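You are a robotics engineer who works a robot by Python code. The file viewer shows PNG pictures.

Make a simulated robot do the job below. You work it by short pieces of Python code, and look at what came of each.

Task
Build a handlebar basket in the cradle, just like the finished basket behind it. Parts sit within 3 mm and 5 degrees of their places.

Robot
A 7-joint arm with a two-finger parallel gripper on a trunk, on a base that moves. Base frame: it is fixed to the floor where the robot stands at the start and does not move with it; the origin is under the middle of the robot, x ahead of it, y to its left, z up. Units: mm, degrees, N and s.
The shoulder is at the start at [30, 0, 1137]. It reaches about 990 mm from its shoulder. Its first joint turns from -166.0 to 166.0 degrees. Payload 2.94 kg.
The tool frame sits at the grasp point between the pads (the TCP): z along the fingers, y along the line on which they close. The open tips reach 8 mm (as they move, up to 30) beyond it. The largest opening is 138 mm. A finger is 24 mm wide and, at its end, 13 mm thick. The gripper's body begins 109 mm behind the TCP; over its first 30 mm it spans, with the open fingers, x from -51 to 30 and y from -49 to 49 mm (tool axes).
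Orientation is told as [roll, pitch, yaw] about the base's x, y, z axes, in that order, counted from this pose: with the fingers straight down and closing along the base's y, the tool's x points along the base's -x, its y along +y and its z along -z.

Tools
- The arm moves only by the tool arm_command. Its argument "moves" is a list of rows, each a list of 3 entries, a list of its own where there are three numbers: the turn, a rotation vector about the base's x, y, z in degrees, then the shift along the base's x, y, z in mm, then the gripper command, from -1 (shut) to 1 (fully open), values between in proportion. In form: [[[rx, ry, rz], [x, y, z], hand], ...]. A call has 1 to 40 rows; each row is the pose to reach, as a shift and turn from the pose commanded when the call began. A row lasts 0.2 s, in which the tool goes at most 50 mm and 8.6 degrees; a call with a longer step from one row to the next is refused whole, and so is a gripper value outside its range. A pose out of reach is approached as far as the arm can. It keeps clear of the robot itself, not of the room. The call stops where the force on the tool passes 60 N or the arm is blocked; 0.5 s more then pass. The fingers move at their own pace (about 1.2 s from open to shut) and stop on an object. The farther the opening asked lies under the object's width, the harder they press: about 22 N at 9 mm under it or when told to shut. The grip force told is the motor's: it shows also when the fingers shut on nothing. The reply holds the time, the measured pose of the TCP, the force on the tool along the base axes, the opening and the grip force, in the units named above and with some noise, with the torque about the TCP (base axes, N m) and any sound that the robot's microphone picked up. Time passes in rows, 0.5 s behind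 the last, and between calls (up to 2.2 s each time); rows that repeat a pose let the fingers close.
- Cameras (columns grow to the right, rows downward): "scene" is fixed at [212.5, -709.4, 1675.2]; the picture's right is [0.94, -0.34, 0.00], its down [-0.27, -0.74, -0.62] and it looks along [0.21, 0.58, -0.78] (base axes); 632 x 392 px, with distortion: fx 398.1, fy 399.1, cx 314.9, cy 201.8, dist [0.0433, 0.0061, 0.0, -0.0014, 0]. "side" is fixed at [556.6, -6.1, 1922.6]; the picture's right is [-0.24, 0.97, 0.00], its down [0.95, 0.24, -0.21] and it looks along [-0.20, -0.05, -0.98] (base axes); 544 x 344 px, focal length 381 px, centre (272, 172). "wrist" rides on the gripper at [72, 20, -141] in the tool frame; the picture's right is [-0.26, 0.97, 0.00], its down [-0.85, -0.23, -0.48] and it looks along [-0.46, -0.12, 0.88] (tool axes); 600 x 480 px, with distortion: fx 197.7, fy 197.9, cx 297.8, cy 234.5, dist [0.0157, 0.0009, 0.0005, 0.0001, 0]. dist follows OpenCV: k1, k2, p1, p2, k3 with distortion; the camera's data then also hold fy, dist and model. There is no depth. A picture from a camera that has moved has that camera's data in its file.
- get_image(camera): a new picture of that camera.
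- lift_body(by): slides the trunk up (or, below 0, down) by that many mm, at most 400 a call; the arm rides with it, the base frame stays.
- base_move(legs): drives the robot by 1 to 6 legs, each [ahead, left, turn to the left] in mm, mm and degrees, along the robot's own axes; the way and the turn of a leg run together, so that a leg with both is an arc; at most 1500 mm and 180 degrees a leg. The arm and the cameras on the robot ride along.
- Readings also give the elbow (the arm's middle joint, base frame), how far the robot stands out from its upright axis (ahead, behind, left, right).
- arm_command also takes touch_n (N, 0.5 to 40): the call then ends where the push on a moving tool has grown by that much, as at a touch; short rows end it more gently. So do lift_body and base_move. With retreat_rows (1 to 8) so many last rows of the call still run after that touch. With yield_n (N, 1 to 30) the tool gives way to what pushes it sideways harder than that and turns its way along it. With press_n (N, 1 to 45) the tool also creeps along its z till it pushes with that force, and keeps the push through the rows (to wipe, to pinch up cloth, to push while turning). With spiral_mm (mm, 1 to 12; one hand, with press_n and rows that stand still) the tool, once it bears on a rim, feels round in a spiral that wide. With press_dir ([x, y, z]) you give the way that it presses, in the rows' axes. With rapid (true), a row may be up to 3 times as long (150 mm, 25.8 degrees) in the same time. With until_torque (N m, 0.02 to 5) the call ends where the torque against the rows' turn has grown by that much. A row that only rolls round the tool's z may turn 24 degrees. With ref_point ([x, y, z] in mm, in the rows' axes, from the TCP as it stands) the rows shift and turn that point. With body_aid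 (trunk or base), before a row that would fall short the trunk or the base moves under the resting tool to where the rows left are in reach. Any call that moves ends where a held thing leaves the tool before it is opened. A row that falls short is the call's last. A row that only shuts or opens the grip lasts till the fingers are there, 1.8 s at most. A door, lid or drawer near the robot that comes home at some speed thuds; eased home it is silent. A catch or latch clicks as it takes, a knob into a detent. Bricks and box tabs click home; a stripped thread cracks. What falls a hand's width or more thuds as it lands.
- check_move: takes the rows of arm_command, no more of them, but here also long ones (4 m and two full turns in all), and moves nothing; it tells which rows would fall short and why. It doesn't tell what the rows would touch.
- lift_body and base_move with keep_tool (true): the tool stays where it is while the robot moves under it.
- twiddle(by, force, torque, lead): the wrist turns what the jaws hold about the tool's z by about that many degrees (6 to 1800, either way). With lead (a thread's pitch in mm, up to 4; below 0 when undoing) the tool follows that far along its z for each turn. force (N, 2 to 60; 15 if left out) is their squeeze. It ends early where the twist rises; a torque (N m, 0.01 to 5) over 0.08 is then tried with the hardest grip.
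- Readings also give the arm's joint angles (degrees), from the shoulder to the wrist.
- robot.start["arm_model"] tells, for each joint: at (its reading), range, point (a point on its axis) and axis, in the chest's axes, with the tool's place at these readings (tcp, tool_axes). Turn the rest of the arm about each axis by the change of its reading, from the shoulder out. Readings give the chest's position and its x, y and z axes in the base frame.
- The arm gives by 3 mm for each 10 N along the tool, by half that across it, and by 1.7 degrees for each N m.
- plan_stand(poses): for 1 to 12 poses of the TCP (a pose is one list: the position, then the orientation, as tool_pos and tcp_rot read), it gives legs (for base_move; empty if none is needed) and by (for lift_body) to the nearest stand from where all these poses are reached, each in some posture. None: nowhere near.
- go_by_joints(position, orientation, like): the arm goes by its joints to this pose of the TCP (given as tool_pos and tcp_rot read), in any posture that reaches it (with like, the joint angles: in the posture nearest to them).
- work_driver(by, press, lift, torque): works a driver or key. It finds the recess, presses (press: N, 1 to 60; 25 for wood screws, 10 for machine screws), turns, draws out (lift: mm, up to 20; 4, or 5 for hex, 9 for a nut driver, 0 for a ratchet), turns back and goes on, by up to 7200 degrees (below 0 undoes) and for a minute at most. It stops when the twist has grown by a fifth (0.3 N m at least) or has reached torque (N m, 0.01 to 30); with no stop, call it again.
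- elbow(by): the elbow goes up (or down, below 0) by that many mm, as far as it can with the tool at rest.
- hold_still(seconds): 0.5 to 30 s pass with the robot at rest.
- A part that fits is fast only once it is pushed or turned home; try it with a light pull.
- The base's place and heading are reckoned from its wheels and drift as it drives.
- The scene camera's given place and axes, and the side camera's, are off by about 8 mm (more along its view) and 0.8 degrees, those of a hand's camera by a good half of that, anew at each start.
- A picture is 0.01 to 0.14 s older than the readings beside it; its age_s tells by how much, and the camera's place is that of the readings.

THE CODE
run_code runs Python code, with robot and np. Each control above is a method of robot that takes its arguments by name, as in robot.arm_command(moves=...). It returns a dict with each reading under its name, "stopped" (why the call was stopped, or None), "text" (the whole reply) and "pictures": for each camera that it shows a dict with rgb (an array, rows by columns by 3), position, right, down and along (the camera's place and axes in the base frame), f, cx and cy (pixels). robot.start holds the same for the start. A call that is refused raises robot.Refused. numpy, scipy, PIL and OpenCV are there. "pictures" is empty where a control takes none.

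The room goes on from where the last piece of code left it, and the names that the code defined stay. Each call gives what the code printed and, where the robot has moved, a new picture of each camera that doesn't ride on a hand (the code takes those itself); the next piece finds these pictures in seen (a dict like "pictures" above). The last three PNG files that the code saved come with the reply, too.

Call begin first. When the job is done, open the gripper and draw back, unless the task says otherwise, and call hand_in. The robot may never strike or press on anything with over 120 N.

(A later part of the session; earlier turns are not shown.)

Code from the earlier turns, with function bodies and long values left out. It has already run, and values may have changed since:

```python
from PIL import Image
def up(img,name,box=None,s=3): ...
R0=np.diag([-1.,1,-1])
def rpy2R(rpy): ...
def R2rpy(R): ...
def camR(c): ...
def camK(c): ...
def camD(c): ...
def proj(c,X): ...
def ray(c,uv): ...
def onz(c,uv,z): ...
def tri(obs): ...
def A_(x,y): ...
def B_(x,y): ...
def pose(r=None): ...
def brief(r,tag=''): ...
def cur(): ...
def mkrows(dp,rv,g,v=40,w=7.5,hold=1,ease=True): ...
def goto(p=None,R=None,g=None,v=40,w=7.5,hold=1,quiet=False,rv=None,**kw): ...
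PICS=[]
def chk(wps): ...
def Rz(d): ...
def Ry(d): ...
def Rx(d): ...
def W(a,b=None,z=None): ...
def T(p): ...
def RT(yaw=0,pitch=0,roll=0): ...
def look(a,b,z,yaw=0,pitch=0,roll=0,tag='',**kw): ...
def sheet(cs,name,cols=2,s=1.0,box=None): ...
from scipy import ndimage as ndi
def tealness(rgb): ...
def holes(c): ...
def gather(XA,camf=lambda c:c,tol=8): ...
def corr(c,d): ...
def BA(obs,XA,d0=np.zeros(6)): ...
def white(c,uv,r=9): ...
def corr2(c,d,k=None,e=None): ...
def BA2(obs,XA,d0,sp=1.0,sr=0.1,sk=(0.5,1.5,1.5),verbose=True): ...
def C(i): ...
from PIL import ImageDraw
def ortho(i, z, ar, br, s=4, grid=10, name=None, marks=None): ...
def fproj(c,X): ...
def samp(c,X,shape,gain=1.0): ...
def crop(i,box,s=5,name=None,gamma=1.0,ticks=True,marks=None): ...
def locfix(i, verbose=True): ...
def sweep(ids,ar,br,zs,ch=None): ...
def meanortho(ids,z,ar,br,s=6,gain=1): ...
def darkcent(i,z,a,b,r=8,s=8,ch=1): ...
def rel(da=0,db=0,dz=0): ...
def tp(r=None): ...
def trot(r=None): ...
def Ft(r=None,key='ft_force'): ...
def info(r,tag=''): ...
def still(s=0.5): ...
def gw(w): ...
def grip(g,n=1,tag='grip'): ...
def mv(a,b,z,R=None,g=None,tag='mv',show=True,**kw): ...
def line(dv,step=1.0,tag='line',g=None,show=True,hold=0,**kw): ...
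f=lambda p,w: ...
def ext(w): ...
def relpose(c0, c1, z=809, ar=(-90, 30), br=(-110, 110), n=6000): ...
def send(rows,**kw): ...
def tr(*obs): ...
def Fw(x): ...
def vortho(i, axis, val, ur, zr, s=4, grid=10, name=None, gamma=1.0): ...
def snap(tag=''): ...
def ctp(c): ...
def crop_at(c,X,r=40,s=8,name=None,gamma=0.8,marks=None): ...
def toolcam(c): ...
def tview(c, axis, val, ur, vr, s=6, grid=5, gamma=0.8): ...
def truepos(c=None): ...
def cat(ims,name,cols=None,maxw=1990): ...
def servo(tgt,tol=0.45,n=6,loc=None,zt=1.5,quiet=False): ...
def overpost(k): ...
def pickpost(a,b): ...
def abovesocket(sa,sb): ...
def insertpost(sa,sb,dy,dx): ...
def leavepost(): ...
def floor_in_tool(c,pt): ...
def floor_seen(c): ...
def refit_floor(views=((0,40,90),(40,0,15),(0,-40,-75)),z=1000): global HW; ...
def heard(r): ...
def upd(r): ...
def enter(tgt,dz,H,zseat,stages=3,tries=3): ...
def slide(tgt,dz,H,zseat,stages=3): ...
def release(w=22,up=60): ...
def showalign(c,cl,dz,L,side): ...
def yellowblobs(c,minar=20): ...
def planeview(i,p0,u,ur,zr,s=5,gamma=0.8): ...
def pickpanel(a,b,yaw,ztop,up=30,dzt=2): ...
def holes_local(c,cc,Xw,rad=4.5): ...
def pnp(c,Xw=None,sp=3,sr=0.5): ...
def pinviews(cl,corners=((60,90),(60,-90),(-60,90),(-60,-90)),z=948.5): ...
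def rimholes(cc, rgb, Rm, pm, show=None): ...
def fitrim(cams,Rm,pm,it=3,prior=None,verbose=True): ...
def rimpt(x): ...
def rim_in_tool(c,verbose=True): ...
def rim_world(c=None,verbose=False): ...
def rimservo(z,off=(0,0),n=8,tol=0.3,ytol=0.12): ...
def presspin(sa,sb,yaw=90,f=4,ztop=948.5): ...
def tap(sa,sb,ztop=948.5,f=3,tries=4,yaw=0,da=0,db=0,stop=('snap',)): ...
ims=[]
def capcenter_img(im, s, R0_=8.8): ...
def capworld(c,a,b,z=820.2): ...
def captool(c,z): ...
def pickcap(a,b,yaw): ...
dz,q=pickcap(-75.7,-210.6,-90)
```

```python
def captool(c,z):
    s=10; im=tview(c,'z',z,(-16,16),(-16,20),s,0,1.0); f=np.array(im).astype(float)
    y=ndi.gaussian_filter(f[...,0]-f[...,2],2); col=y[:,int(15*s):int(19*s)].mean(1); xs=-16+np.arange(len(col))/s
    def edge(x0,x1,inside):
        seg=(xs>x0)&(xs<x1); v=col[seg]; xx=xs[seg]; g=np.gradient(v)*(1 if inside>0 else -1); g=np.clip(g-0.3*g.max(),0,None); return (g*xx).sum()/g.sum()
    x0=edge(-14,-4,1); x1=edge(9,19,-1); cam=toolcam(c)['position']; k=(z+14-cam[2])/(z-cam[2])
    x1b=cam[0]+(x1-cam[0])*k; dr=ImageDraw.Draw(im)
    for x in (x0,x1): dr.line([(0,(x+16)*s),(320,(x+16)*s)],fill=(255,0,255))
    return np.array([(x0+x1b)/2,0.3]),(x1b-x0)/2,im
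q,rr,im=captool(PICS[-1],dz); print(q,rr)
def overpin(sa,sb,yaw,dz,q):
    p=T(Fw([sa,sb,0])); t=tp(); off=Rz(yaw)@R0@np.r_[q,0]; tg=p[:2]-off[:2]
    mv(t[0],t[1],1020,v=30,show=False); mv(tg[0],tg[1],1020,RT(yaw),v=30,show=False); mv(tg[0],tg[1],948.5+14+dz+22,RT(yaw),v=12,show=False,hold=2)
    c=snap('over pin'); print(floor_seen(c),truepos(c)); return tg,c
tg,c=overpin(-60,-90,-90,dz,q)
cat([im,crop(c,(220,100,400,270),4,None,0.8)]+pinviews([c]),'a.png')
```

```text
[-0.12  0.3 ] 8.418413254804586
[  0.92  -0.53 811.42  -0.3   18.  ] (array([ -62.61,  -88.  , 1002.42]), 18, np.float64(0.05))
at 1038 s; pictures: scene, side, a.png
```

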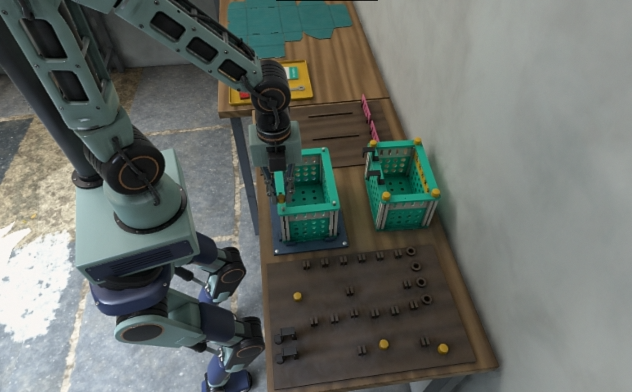

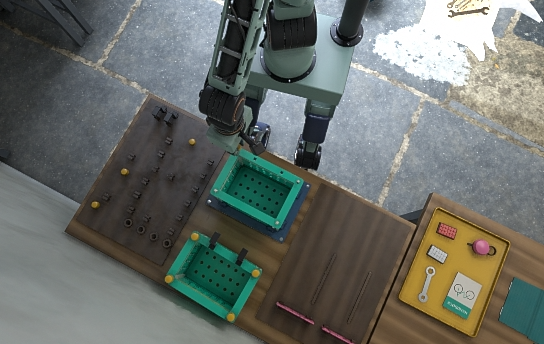

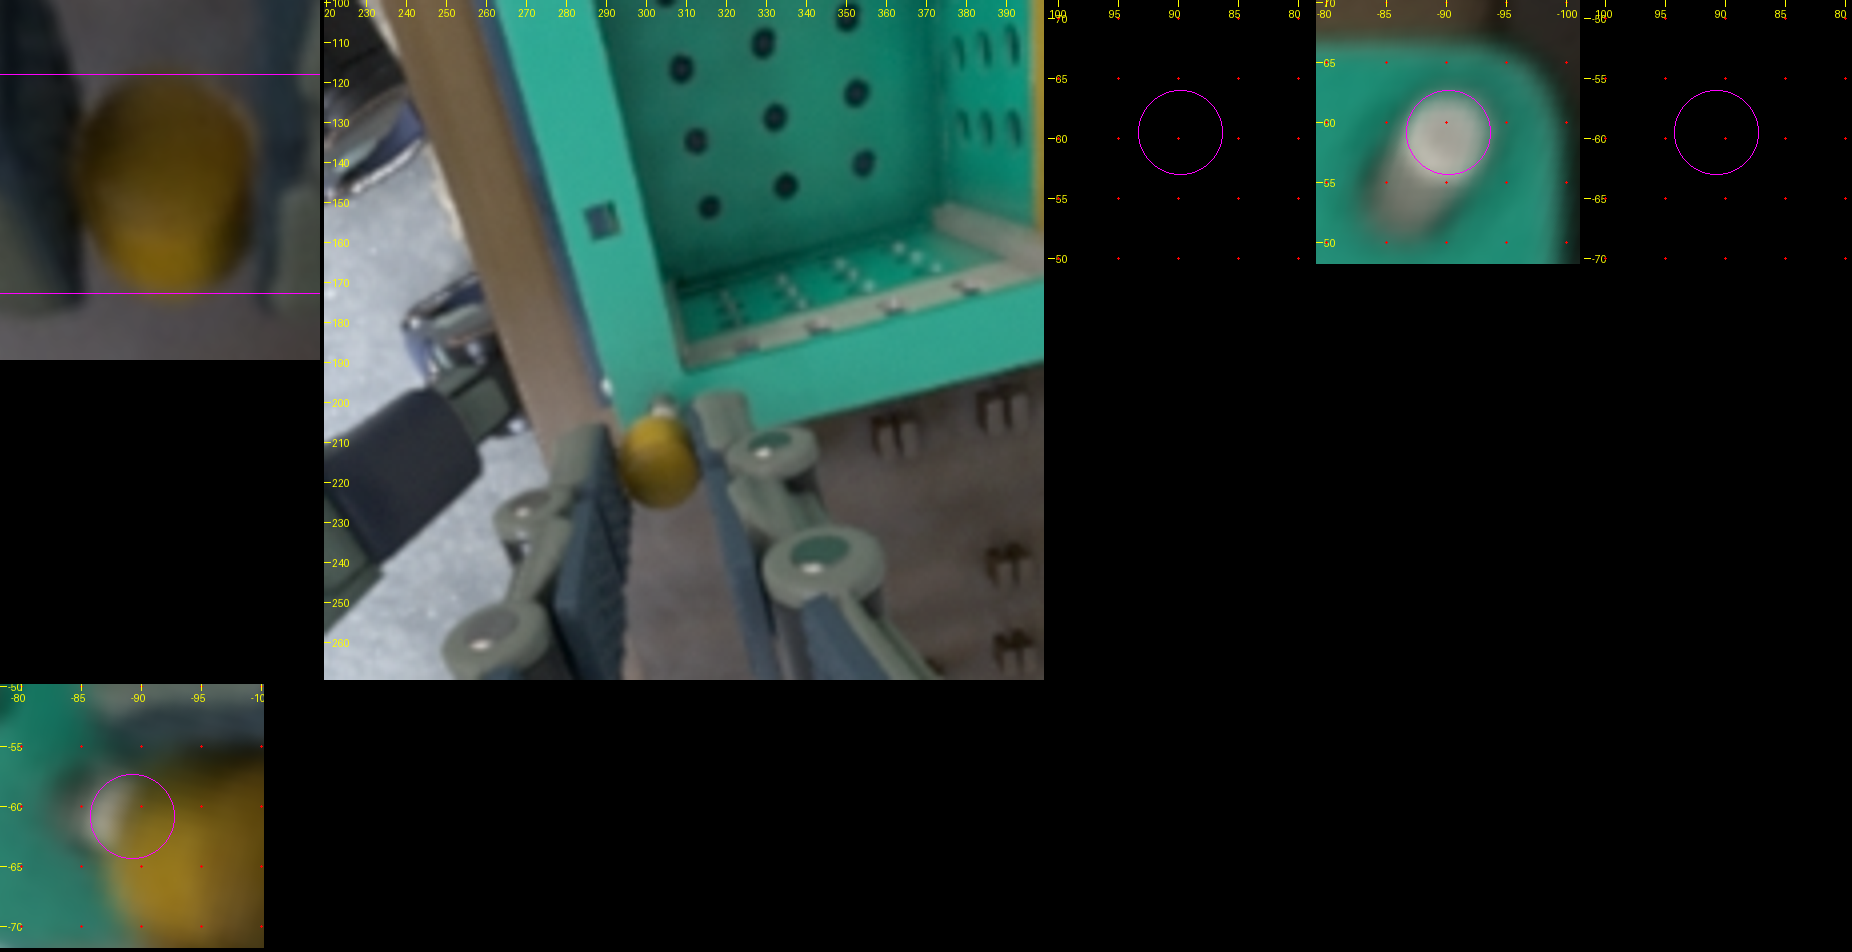

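```python
import inspect
p=servo([tg[0],tg[1],984.5]); 
c=snap('cap1 above'); print(truepos(c))
crop(c,(220,150,400,330),5,'a.png',0.8)
r=line((0,0,-9),0.3,touch_n=3)
print(truepos())
```

```text
servo [ -62.62  -87.97 1002.41] 18 0.05 err [  1.51  -1.15 -17.91]
  servo [-60.29 -88.81 984.38] 18 0.05 err [-0.82 -0.3   0.12]
  servo [-61.35 -90.   984.52] 18 0.04 err [ 0.24  0.88 -0.02]
  servo [-61.59 -88.69 984.54] 18 0.04 err [ 0.48 -0.43 -0.04]
  servo [-60.08 -88.95 984.44] 18 0.05 err [-1.03 -0.17  0.06]
  servo [-61.65 -89.5  984.38] 18 0.05 err [0.54 0.38 0.12]
(array([-61.67, -89.52, 984.36]), 18, np.float64(0.05))
   SOUND (1048.0, ['heard: pop'], array([-60., -91., 975.]))
line T [-60.5 -91.2 975. ] rot [ -0.1   0.1 -90. ] F [-0.4 -0.4  0.8] M [ 0.   -0.01 -0.01] w 18.8 g 21.6 stop None heard: pop
(array([-61.63, -89.72, 975.44]), 18, np.float64(0.05))
at 1048 s; pictures: scene, side, a.png
```

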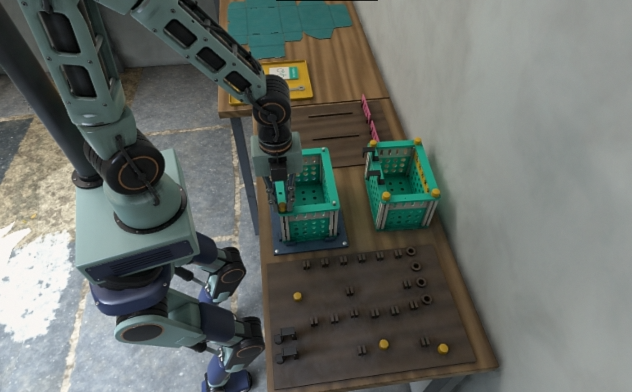

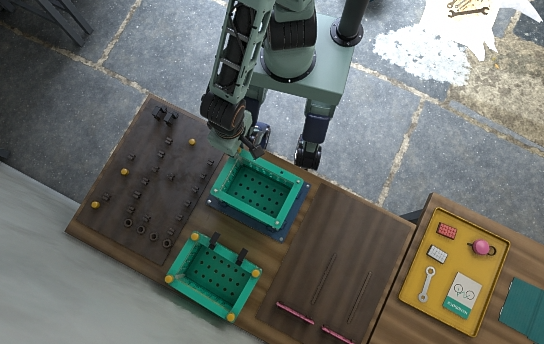

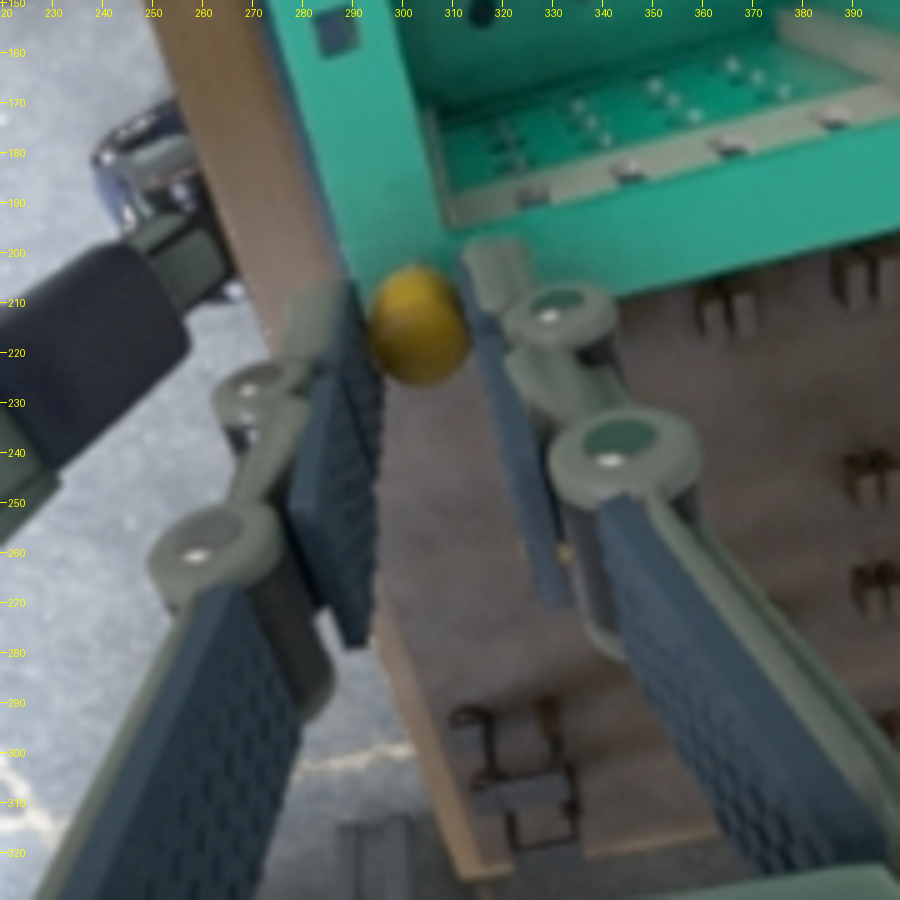

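```python
r=line((0.3,0.4,-9),0.25,touch_n=5)
print(truepos()); info(still(0.6))
```

```text
SOUND (1055.2, ['heard: snap, snap'], array([-60., -89., 968.]))
line T [-59.7 -89.  968.4] rot [ -0.1   0.1 -90. ] F [-1.5 -0.7  3.2] M [-0.    0.02  0.02] w 18.8 g 21.7 stop stopped in row 33: the force on the tool changed by as much as was asked; the commanded pose now lies on the row's line, as far along as the tool got heard: snap, snap
(array([-60.48, -88.86, 969.04]), 18, np.float64(0.06))
 T [-59.6 -88.9 968.4] rot [ -0.1   0.1 -90. ] F [-1.  -0.5  3. ] M [-0.01  0.02 -0.02] w 18.8 g 22.1 stop None
at 1056 s; pictures: scene, side
```

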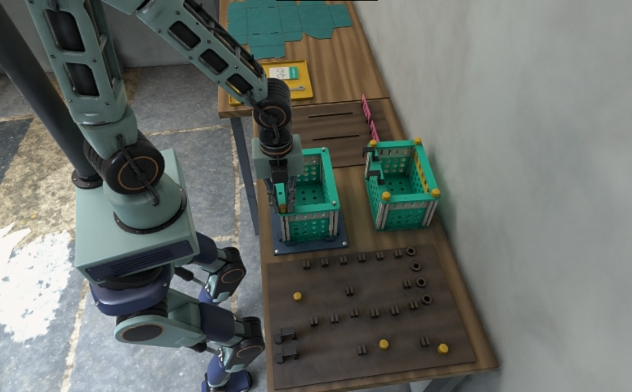

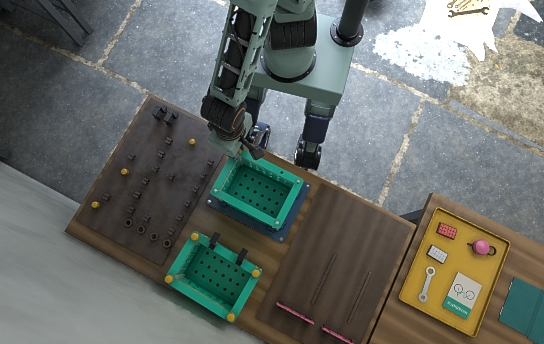

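```python
r=grip(gw(30),2); info(r)
r=line((0,0,25),4,touch_n=4,hold=1)
c=snap('cap1 done'); im1=crop(c,(220,150,400,330),4,None,0.8); im1.save('b.png')
dz,q=pickcap(-47.5,-251,-90)
```

```text
grip T [-59.7 -88.8 968. ] rot [  0.4   0.1 -89.9] F [-0.5  0.2  0.7] M [ 0.01 -0.01 -0.03] w 30.1 g 0.1 stop None 
 T [-59.7 -88.8 968. ] rot [  0.4   0.1 -89.9] F [-0.5  0.2  0.7] M [ 0.01 -0.01 -0.03] w 30.1 g 0.1 stop None 
line T [-60.1 -89.1 992.5] rot [  0.4   0.1 -89.9] F [ 0.3 -0.9 -0.3] M [0. 0. 0.] w 30.1 g 0.0 stop None 
cap at [ -47.76 -252.15] 8.811368826423404
mv T [ -46.6 -251.5  837.6] rot [  0.    0.  -89.8] F [0.3 0.2 0.3] M [-0.01 -0.   -0.01] w 34.0 g 0.1 stop None 
grip T [ -46.6 -251.5  837.6] rot [  0.    0.  -89.8] F [ 0.3 -0.  -0.1] M [ 0.   -0.01  0.02] w 23.2 g 0.2 stop None 
grip T [ -46.6 -251.5  837.6] rot [  0.    0.  -89.8] F [-0.  -0.   0.1] M [-0.01  0.01  0.  ] w 18.8 g 21.2 stop None 
dz 17.38435902919798 cap in tool [-0.6  0.3] 8.50112891601075
at 1069 s; pictures: scene, side, b.png, a.png
```

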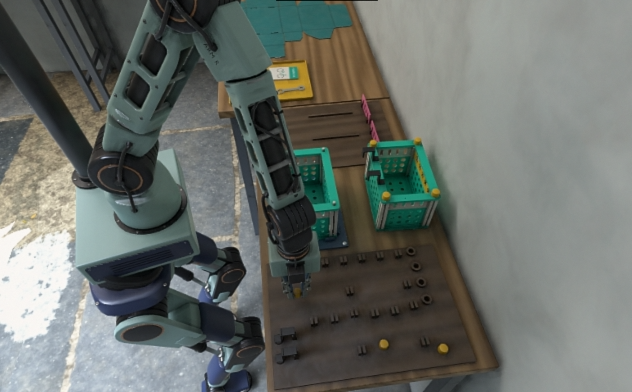

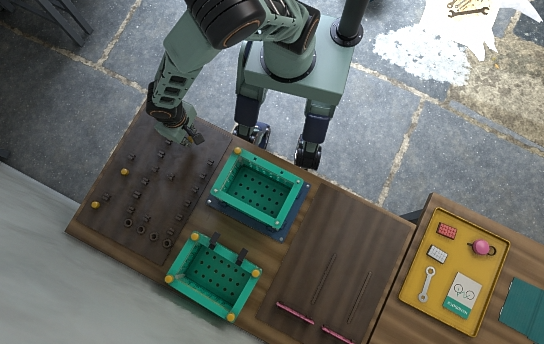

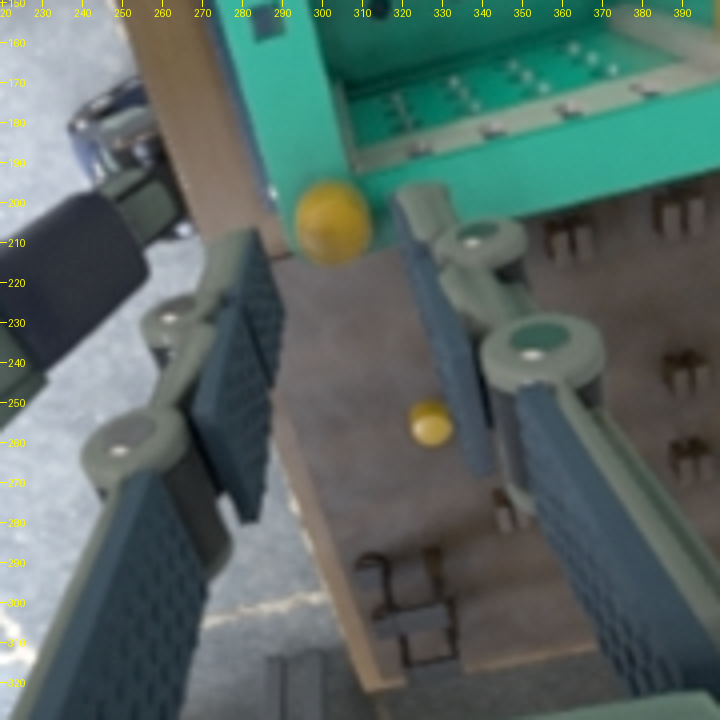

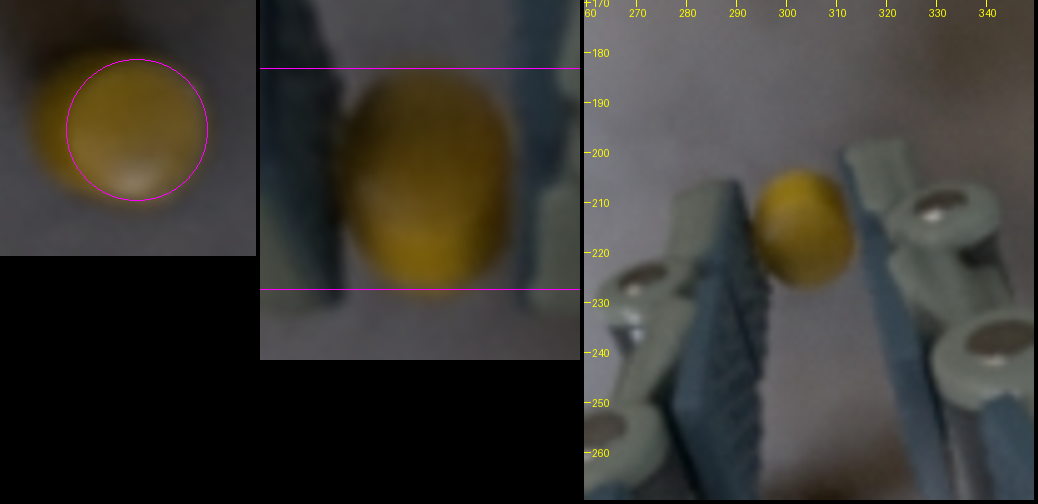

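```python
def putcap(sa,sb,yaw,dz,q):
    tg,c=overpin(sa,sb,yaw,dz,q)
    zt=948.5+14+dz
    servo([tg[0],tg[1],zt+4],tol=0.5,n=6)
    r=line((0,0,-9),0.3,touch_n=3); print(truepos(),'target',tg,'pin meet',zt,'seat',951.7+dz)
    return tg,r
tg,r=putcap(60,-90,-90,dz,q)
c=snap('cap2'); crop(c,(220,150,400,330),4,'a.png',0.8)
```

```text
[  0.23  -0.3  811.39  -0.22  18.  ] (array([  58.25,  -89.08, 1002.28]), 18, np.float64(0.06))
  servo [  58.24  -89.08 1002.29] 18 0.05 err [  0.65  -0.43 -18.41]
  servo [ 57.98 -90.11 982.7 ] 16 0.04 err [0.91 0.6  1.19]
  servo [ 59.38 -89.28 982.9 ] 12 0.05 err [-0.49 -0.23  0.99]
line T [ 60.7 -89.7 974.1] rot [ -0.2  -0.1 -90.2] F [-0.7  0.4  0. ] M [-0.01 -0.02 -0.01] w 18.8 g 21.1 stop None 
(array([ 59.09, -89.09, 974.4 ]), 12, np.float64(0.04)) target [ 58.89 -89.51] pin meet 979.884359029198 seat 969.084359029198
at 1083 s; pictures: scene, side, a.png
```

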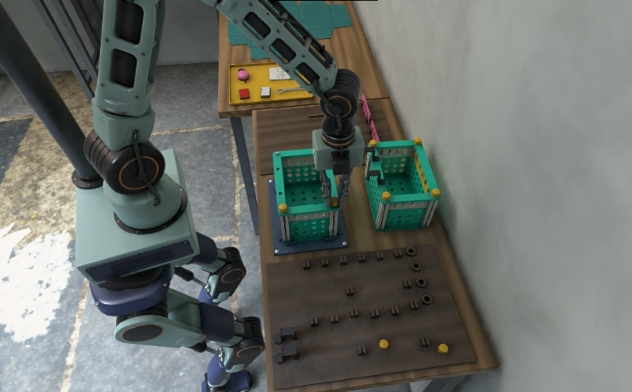

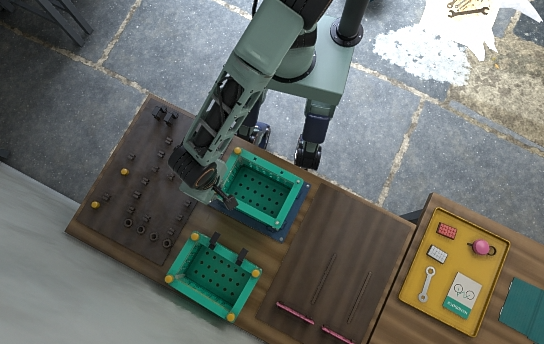

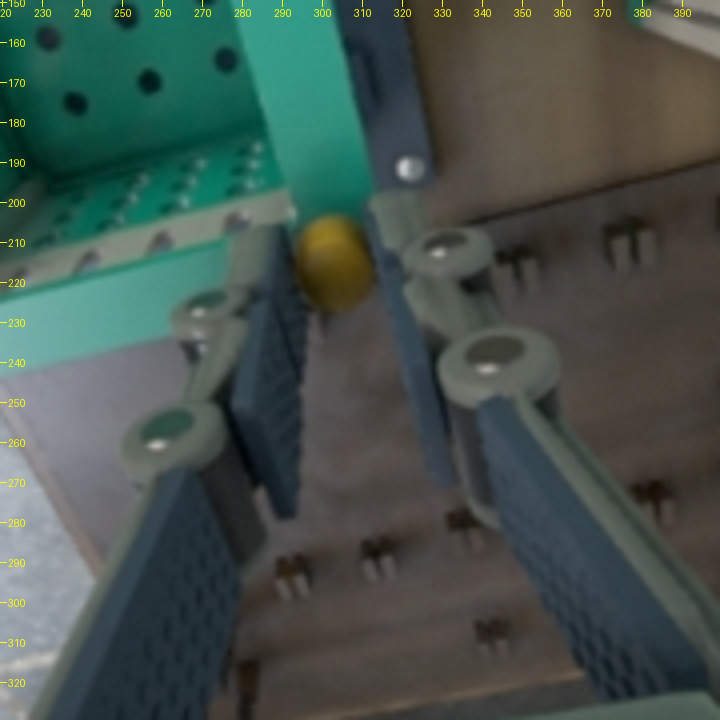

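```python
r=line((0,0,-9),0.25,touch_n=5)
print(truepos()); info(still(0.6))
```

```text
SOUND (1090.1, ['heard: pop, snap'], array([ 60., -90., 967.]))
line T [ 60.2 -90.3 967. ] rot [ -0.1  -0.1 -90.2] F [0.1 0.3 0.1] M [ 0.01 -0.02  0.  ] w 18.8 g 21.7 stop stopped in row 31: the force on the tool changed by as much as was asked; the commanded pose now lies on the row's line, as far along as the tool got heard: pop, snap
(array([ 59.06, -89.35, 968.45]), 12, np.float64(0.04))
 T [ 60.2 -90.3 967. ] rot [ -0.1  -0.1 -90.2] F [-0.2 -0.1  0.1] M [ 0.02 -0.03  0.02] w 18.8 g 21.6 stop None
at 1091 s; pictures: scene, side
```

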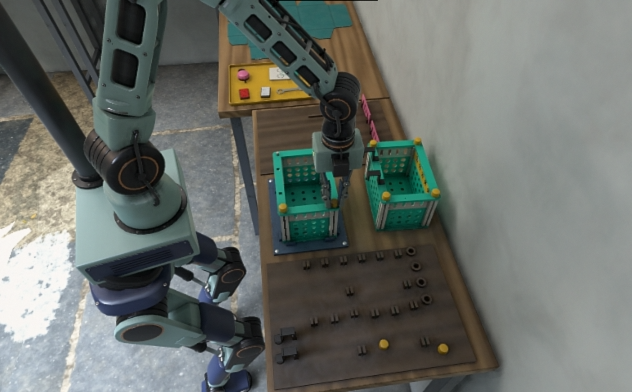

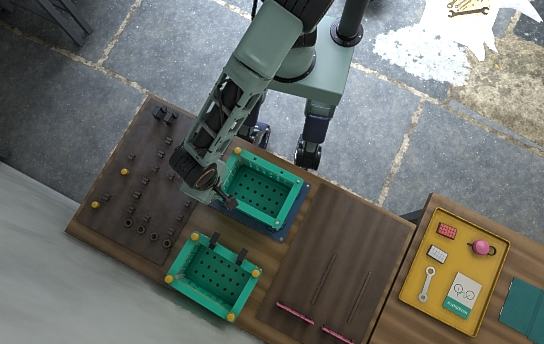

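```python
r=line((0,0,-3),0.2,touch_n=5)
print(truepos()); info(still(0.6))
```

```text
line T [ 60.2 -90.3 967. ] rot [ -0.2  -0.1 -90.2] F [ 0.6  0.6 -1. ] M [0.04 0.02 0.04] w 18.8 g 21.2 stop stopped in row 8: the force on the tool changed by as much as was asked; the commanded pose now lies on the row's line, as far along as the tool got 
(array([ 59.16, -89.47, 968.45]), 12, np.float64(0.04))
 T [ 60.2 -90.3 967. ] rot [ -0.2  -0.1 -90.2] F [-0.1  0.2  0.1] M [ 0.02 -0.03 -0.02] w 18.8 g 21.7 stop None
at 1093 s; pictures: scene, side
```

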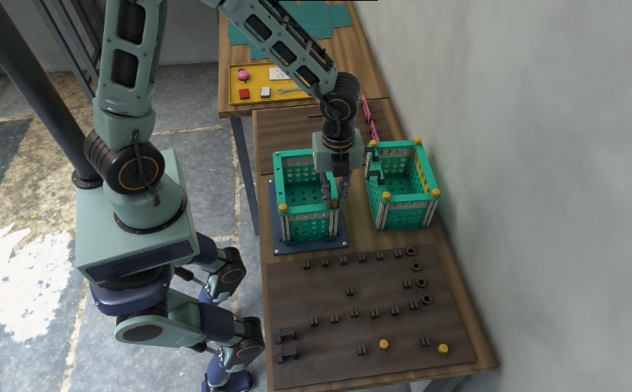

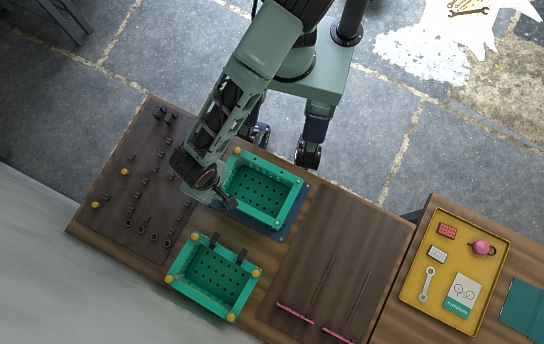

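```python
r=line((0,0,-4),0.2,touch_n=9)
print(truepos()); info(still(0.6))
```

```text
line T [ 60.4 -90.3 967. ] rot [ -0.1  -0.1 -90.2] F [ 0.3 -0.8 -0.6] M [ 0.   -0.02  0.05] w 18.5 g 21.5 stop stopped in row 20: the force on the tool changed by as much as was asked; the commanded pose now lies on the row's line, as far along as the tool got 
(array([ 59.18, -89.41, 968.4 ]), 12, np.float64(0.04))
 T [ 60.5 -90.2 967.6] rot [ -0.2  -0.2 -90.2] F [-0.5 -0.4  0. ] M [-0.    0.02  0.03] w 18.5 g 21.0 stop None
at 1099 s; pictures: scene, side
```

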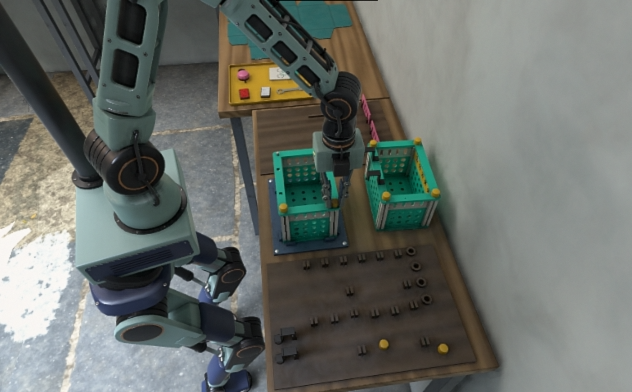

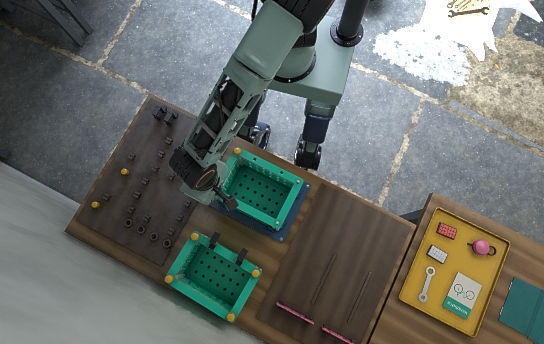

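```python
c0=snap('pull0'); print(truepos(c0))
for k in range(4):
    r=line((0,0,0.4),0.2,hold=3,show=False); c=snap('pull'); print(k,truepos(c),Ft(r,'mean force' if 'mean force' in r else 'ft_force').round(2),r['width'])
    if Ft(r,'mean force' if 'mean force' in r else 'ft_force')[2]<-1.2: break
cat([crop(c0,(260,170,350,260),8,None,0.8),crop(c,(260,170,350,260),8,None,0.8)],'a.png')
```

```text
(array([ 59.11, -89.5 , 968.43]), 12, np.float64(0.06))
0 (array([ 58.93, -89.52, 968.41]), 12, np.float64(0.04)) [ 1.31 -0.66 -0.48] 18.5
1 (array([ 58.98, -89.66, 968.36]), 12, np.float64(0.05)) [ 0.58 -0.33  0.07] 18.5
2 (array([ 58.65, -89.3 , 968.6 ]), 12, np.float64(0.04)) [ 0.65 -1.09 -2.04] 18.5
at 1102 s; pictures: scene, side, a.png
```

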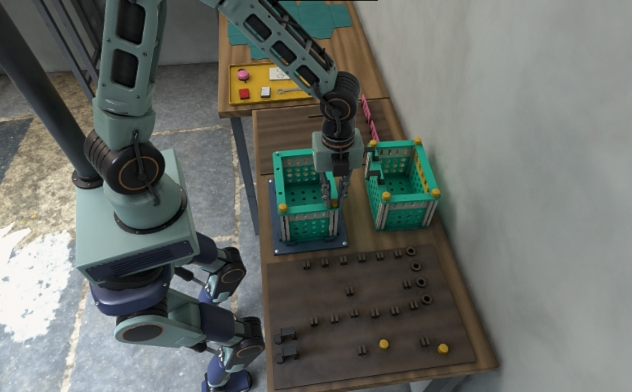

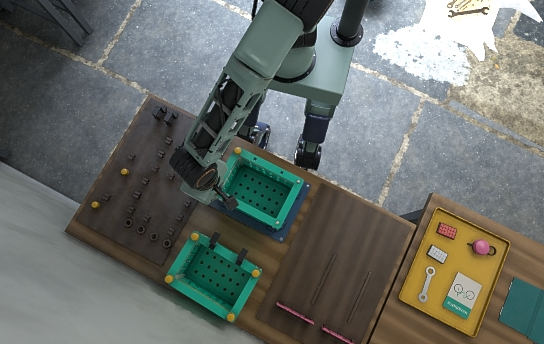

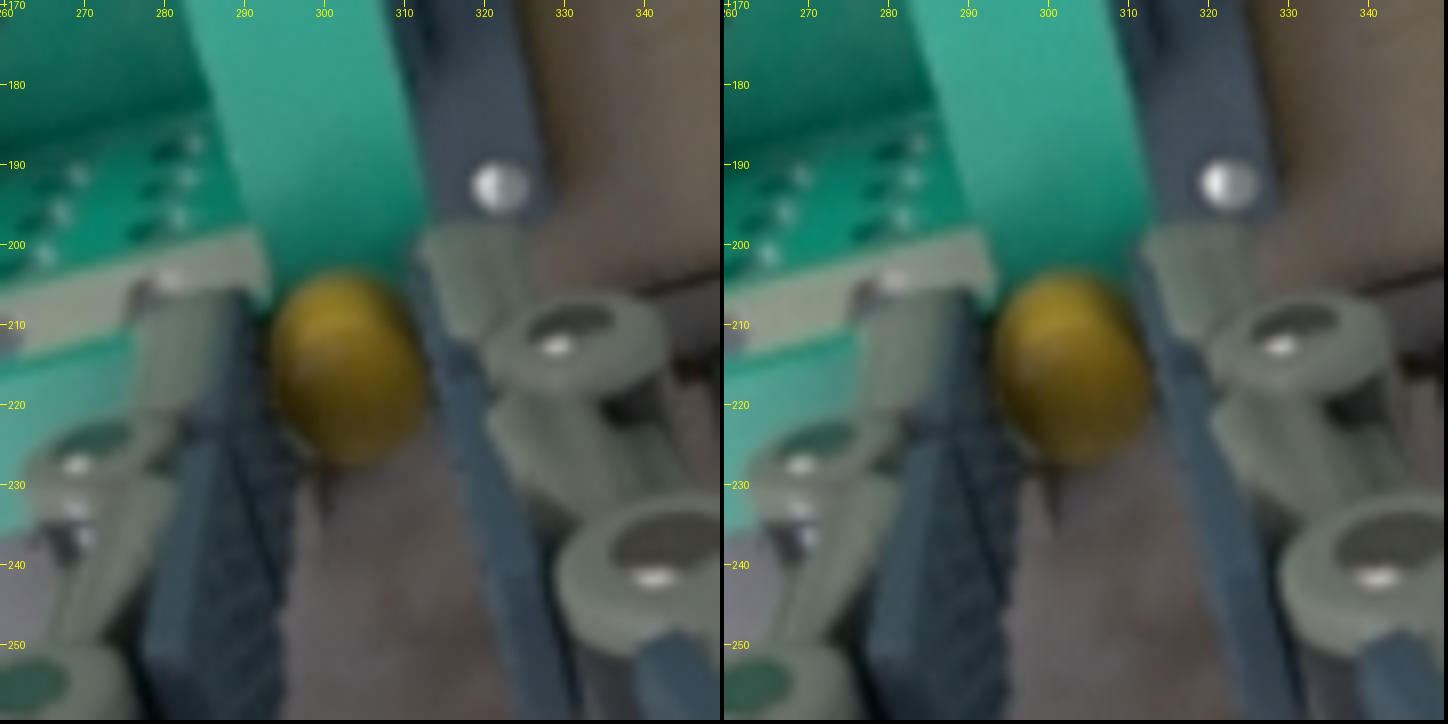

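```python
for k in range(4):
    r=line((0,0,0.4),0.2,hold=3,show=False); c=snap('pull'); F=Ft(r,'mean force' if 'mean force' in r else 'ft_force'); print(k,tp(r).round(1),truepos(c),F.round(2),r['width'])
    if F[2]<-3.5 or heard(r): break
A=c0['rgb'].astype(float); B=c['rgb'].astype(float)
D=np.clip(128+3*(A-B),0,255).astype(np.uint8)
Image.fromarray(np.hstack([c['rgb'],D])).resize((1920,768),Image.BICUBIC).save('a.png')
```

```text
0 [ 60.9 -89.9 968.1] (array([ 59.29, -88.92, 969.03]), 12, np.float64(0.04)) [-0.22  0.48 -2.75] 18.5
1 [ 61.  -89.9 968.1] (array([ 59.33, -88.93, 969.  ]), 12, np.float64(0.04)) [ 0.02  0.04 -2.81] 18.5
2 [ 61.2 -89.6 969.4] (array([ 58.94, -88.44, 969.24]), 12, np.float64(0.03)) [-0.9   0.15 -3.24] 18.5
3 [ 61.2 -89.7 969.4] (array([ 58.96, -88.47, 969.27]), 12, np.float64(0.03)) [-0.34  0.64 -3.57] 18.5
at 1106 s; pictures: scene, side, a.png
```

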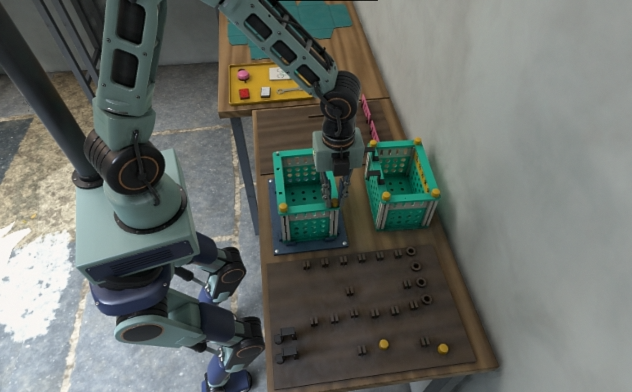

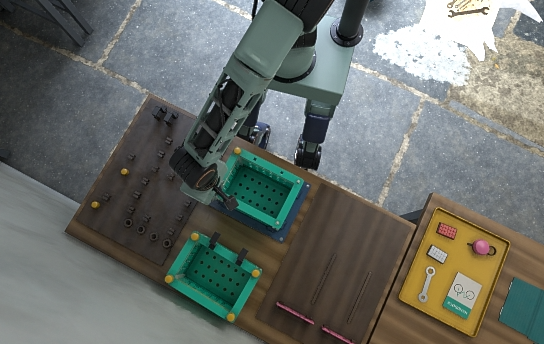

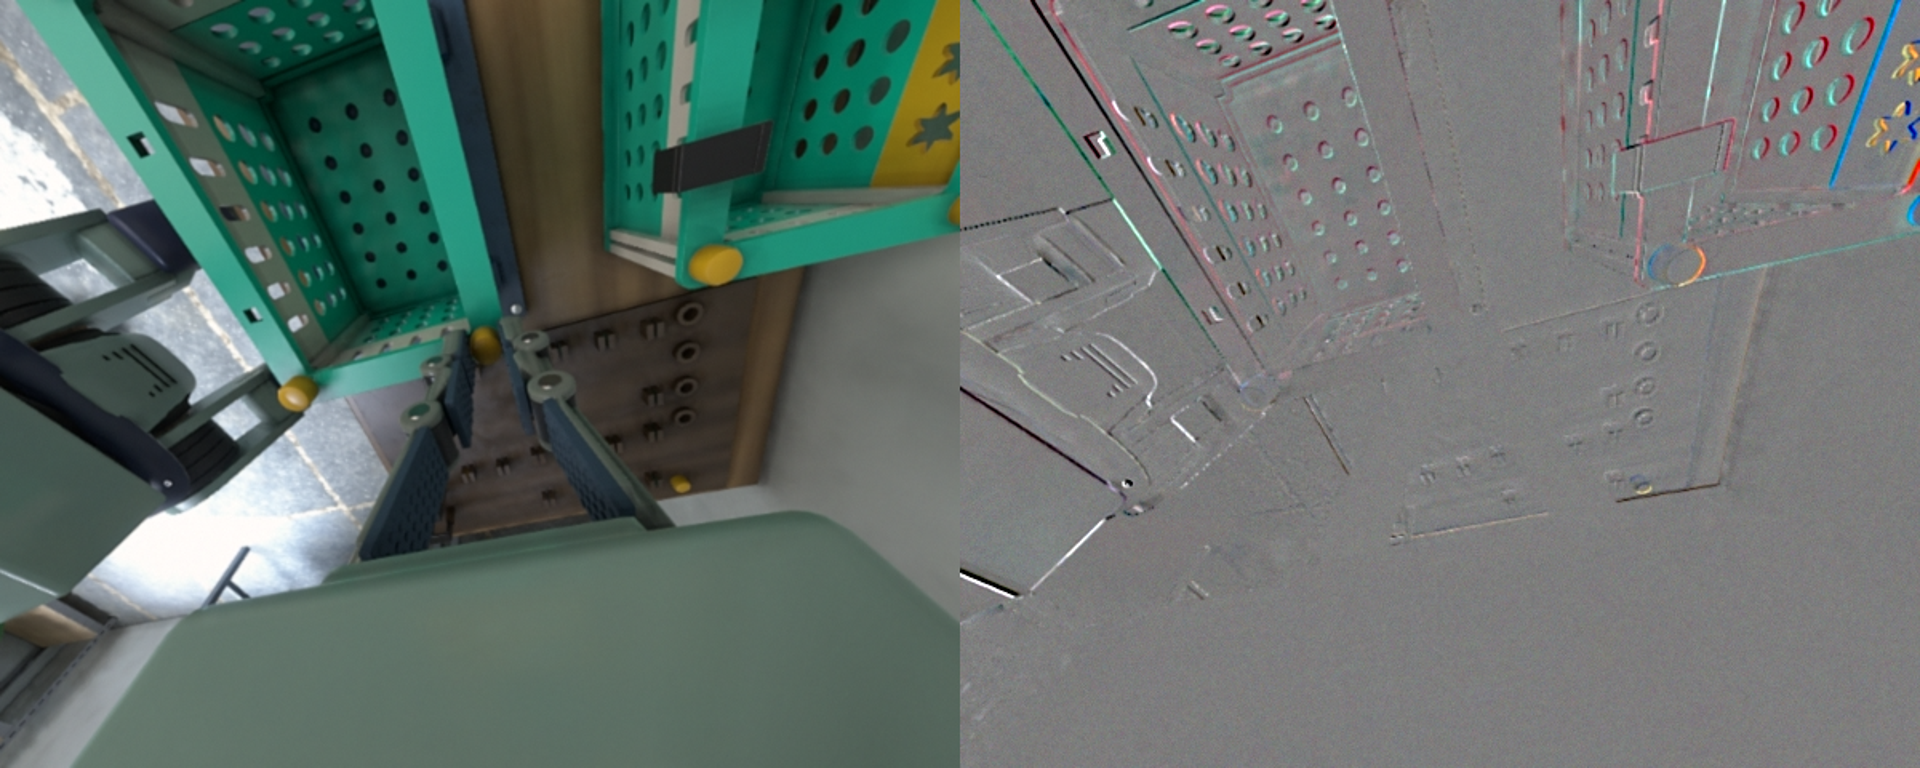

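```python
r=line((0,0,-2.7),0.2,touch_n=6,hold=2); print(truepos())
r=grip(gw(30),2)
r=line((0,0,25),4,touch_n=4,hold=1)
c=snap('cap2 done'); print(floor_seen(c),truepos(c))
dz,q=pickcap(124,-383.5,-90)
```

```text
line T [ 61.7 -89.8 968.3] rot [ -0.1  -0.1 -90.2] F [ 0.2 -0.1  0.2] M [0.01 0.01 0.04] w 18.5 g 21.4 stop None 
(array([ 59.12, -89.46, 968.36]), 12, np.float64(0.05))
grip T [ 61.7 -89.8 968.3] rot [ -0.1  -0.1 -90.2] F [ 0.2 -0.1  0.1] M [ 0.04 -0.02 -0.02] w 29.5 g 0.1 stop None 
line T [ 59.5 -89.5 992.1] rot [ -0.1  -0.1 -90.2] F [-0.6  0.5  0.3] M [-0.    0.02  0.02] w 29.5 g 0.1 stop None 
[  0.76  -0.52 810.91  -0.07  18.  ] (array([ 58.37, -89.27, 993.43]), 18, np.float64(0.05))
cap at [ 124.99 -384.12] 8.710017570963915
mv T [ 125.5 -383.8  837.3] rot [  0.4  -0.2 -90.1] F [0.8 0.1 1. ] M [-0.02 -0.05  0.01] w 33.7 g 0.2 stop None 
grip T [ 125.6 -383.9  837.3] rot [  0.4  -0.2 -90.1] F [ 0.   0.2 -0.1] M [-0.    0.02 -0.01] w 22.6 g 0.4 stop None 
grip T [ 125.5 -383.9  837.3] rot [  0.4  -0.2 -90.1] F [ 0.3  0.2 -0. ] M [-0.04 -0.01  0.  ] w 18.4 g 16.8 stop None 
dz 17.27193388496937 cap in tool [-0.45  0.3 ] 8.487680309589926
at 1123 s; pictures: scene, side, a.png
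```

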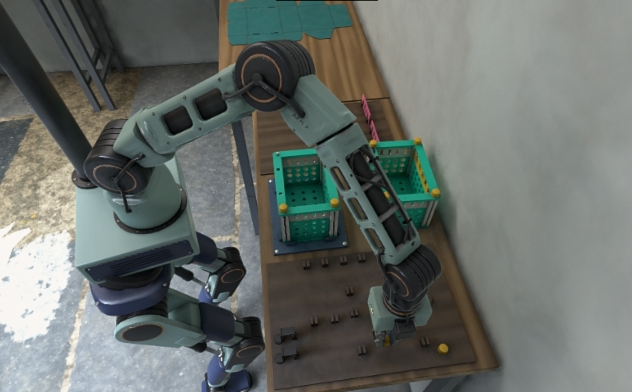

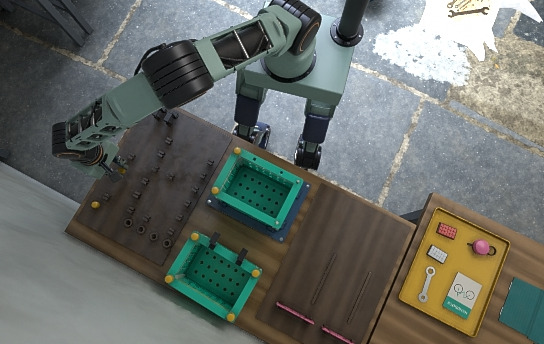

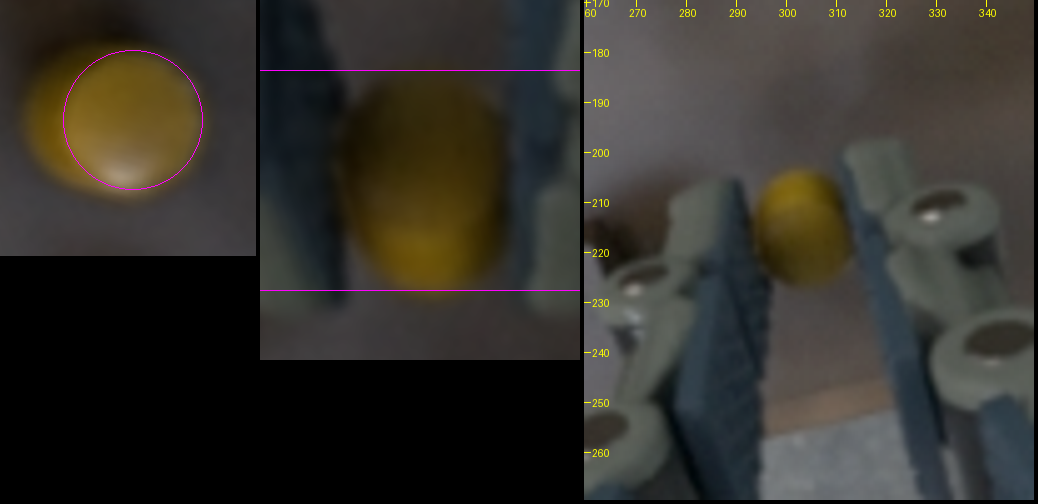

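```python
t=tp(); mv(t[0],t[1],1025,v=30,show=False); mv(40,-60,1025,RT(0),v=30)
tg,r=putcap(60,90,90,dz,q)
c=snap('cap3'); crop(c,(220,150,400,330),4,'a.png',0.8)
```

```text
mv T [  40.2  -58.  1024.1] rot [0.2 0.1 0.1] F [-0.4 -0.7 -0.7] M [0.   0.   0.02] w 18.4 g 16.8 stop None 
[ -0.32  -0.09 811.    -0.15  18.  ] (array([  61.62,   89.15, 1003.1 ]), 18, np.float64(0.05))
  servo [  61.68   89.14 1003.11] 18 0.04 err [ -0.88   0.3  -19.34]
  servo [ 60.62  89.99 984.21] 18 0.04 err [ 0.18 -0.55 -0.43]
  servo [ 60.68  89.89 984.11] 18 0.04 err [ 0.12 -0.45 -0.34]
line T [ 61.1  88.  973.8] rot [-0.2  0.  89.9] F [ 0.5 -0.8 -0.3] M [0.02 0.05 0.  ] w 18.4 g 17.2 stop None 
(array([ 60.9 ,  89.14, 974.79]), 18, np.float64(0.05)) target [60.8  89.44] pin meet 979.7719338849694 seat 968.9719338849694
at 1143 s; pictures: scene, side, a.png
```

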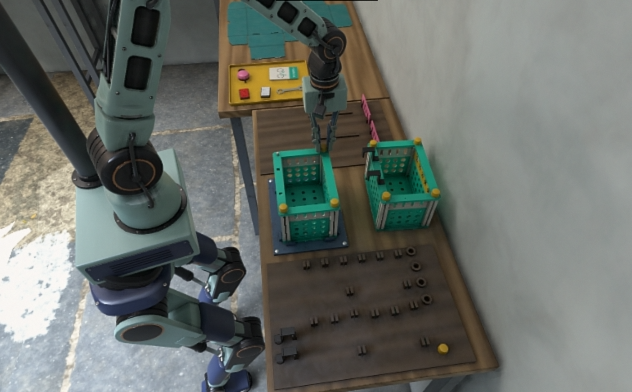

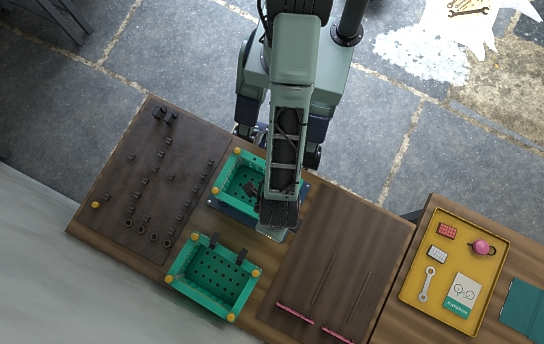

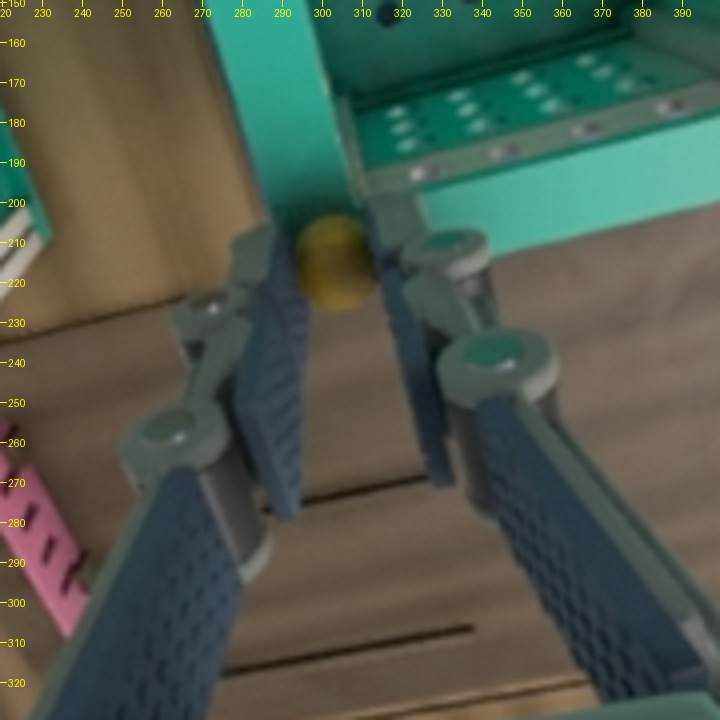

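```python
r=line((0,0,-9),0.25,touch_n=5)
print(truepos()); info(still(0.6))
```

```text
SOUND (1149.1, ['heard: pop, snap'], array([ 61.,  90., 970.]))
line T [ 61.3  90.3 970. ] rot [-0.2 -0.1 89.9] F [ 0.6 -0.2  0.2] M [0.   0.08 0.02] w 18.4 g 17.3 stop stopped in row 28: the force on the tool changed by as much as was asked; the commanded pose now lies on the row's line, as far along as the tool got heard: pop, snap
(array([ 60.55,  88.75, 969.73]), 18, np.float64(0.04))
 T [ 61.3  90.7 970. ] rot [-0.1  0.1 89.9] F [ 0.2 -1.   0.4] M [-0.    0.06  0.03] w 18.4 g 16.5 stop None
at 1150 s; pictures: scene, side
```

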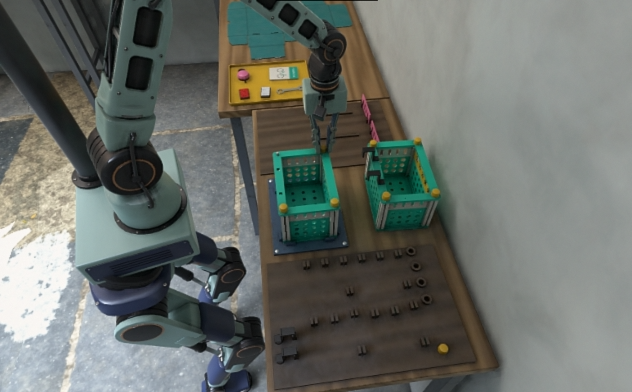

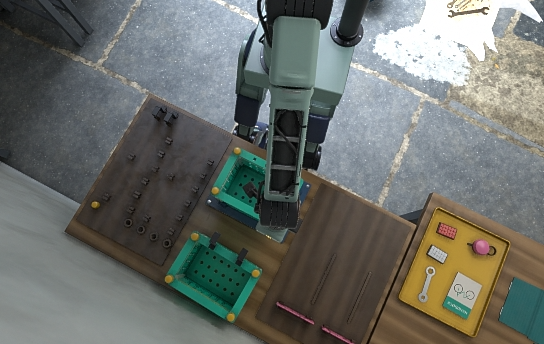

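```python
print(r['text'])
r=line((0,0,-4),0.2,touch_n=7)
print(truepos()); info(still(0.6))
```

```text
t: 1149.1
tool_pos: [479.0, -8.8, 970.0]
tcp_rot: [-0.2, -0.1, 77.4]
ft_force: [0.5, -0.3, 0.2]
wrist_torque: [0.02, 0.08, 0.02]
width: 18.4
gripper_force: 17.3
joint angles: [-13.3, 21.2, -2.8, 113.3, 1.4, 45.4, -67.9]
elbow: [207.6, -53.9, 1461.6]
joints allow a turn about the tool's z of: [290.0, -160.0]
trunk travel left (down, up): [-359.0, 95.0]
robot x, y, heading: [21.5, -91.0, 0.1]
stands out: [511.0, 283.0, 283.0, 283.0]
chest position: [17.7, -91.1, 1138.8]
chest axes: [[1.0, -0.0023, 0.0], [0.0023, 1.0, 0.0], [0.0, 0.0, 1.0]]
heard: pop, snap
stopped in row 28: the force on the tool changed by as much as was asked; the commanded pose now lies on the row's line, as far along as the tool got
line T [ 59.8  89.2 967.9] rot [-0.2  0.  89.9] F [ 0.3 -0.1  1. ] M [0.   0.03 0.06] w 18.4 g 16.7 stop stopped in row 15: the force on the tool changed by as much as was asked; the commanded pose now lies on the row's line, as far along as the tool got 
(array([ 60.49,  89.08, 969.43]), 18, np.float64(0.05))
 T [ 59.8  89.2 967.9] rot [-0.2  0.  89.9] F [ 0.1 -0.1  0.5] M [0.03 0.07 0.03] w 18.4 g 16.7 stop None
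at 1154 s; pictures: scene, side
```

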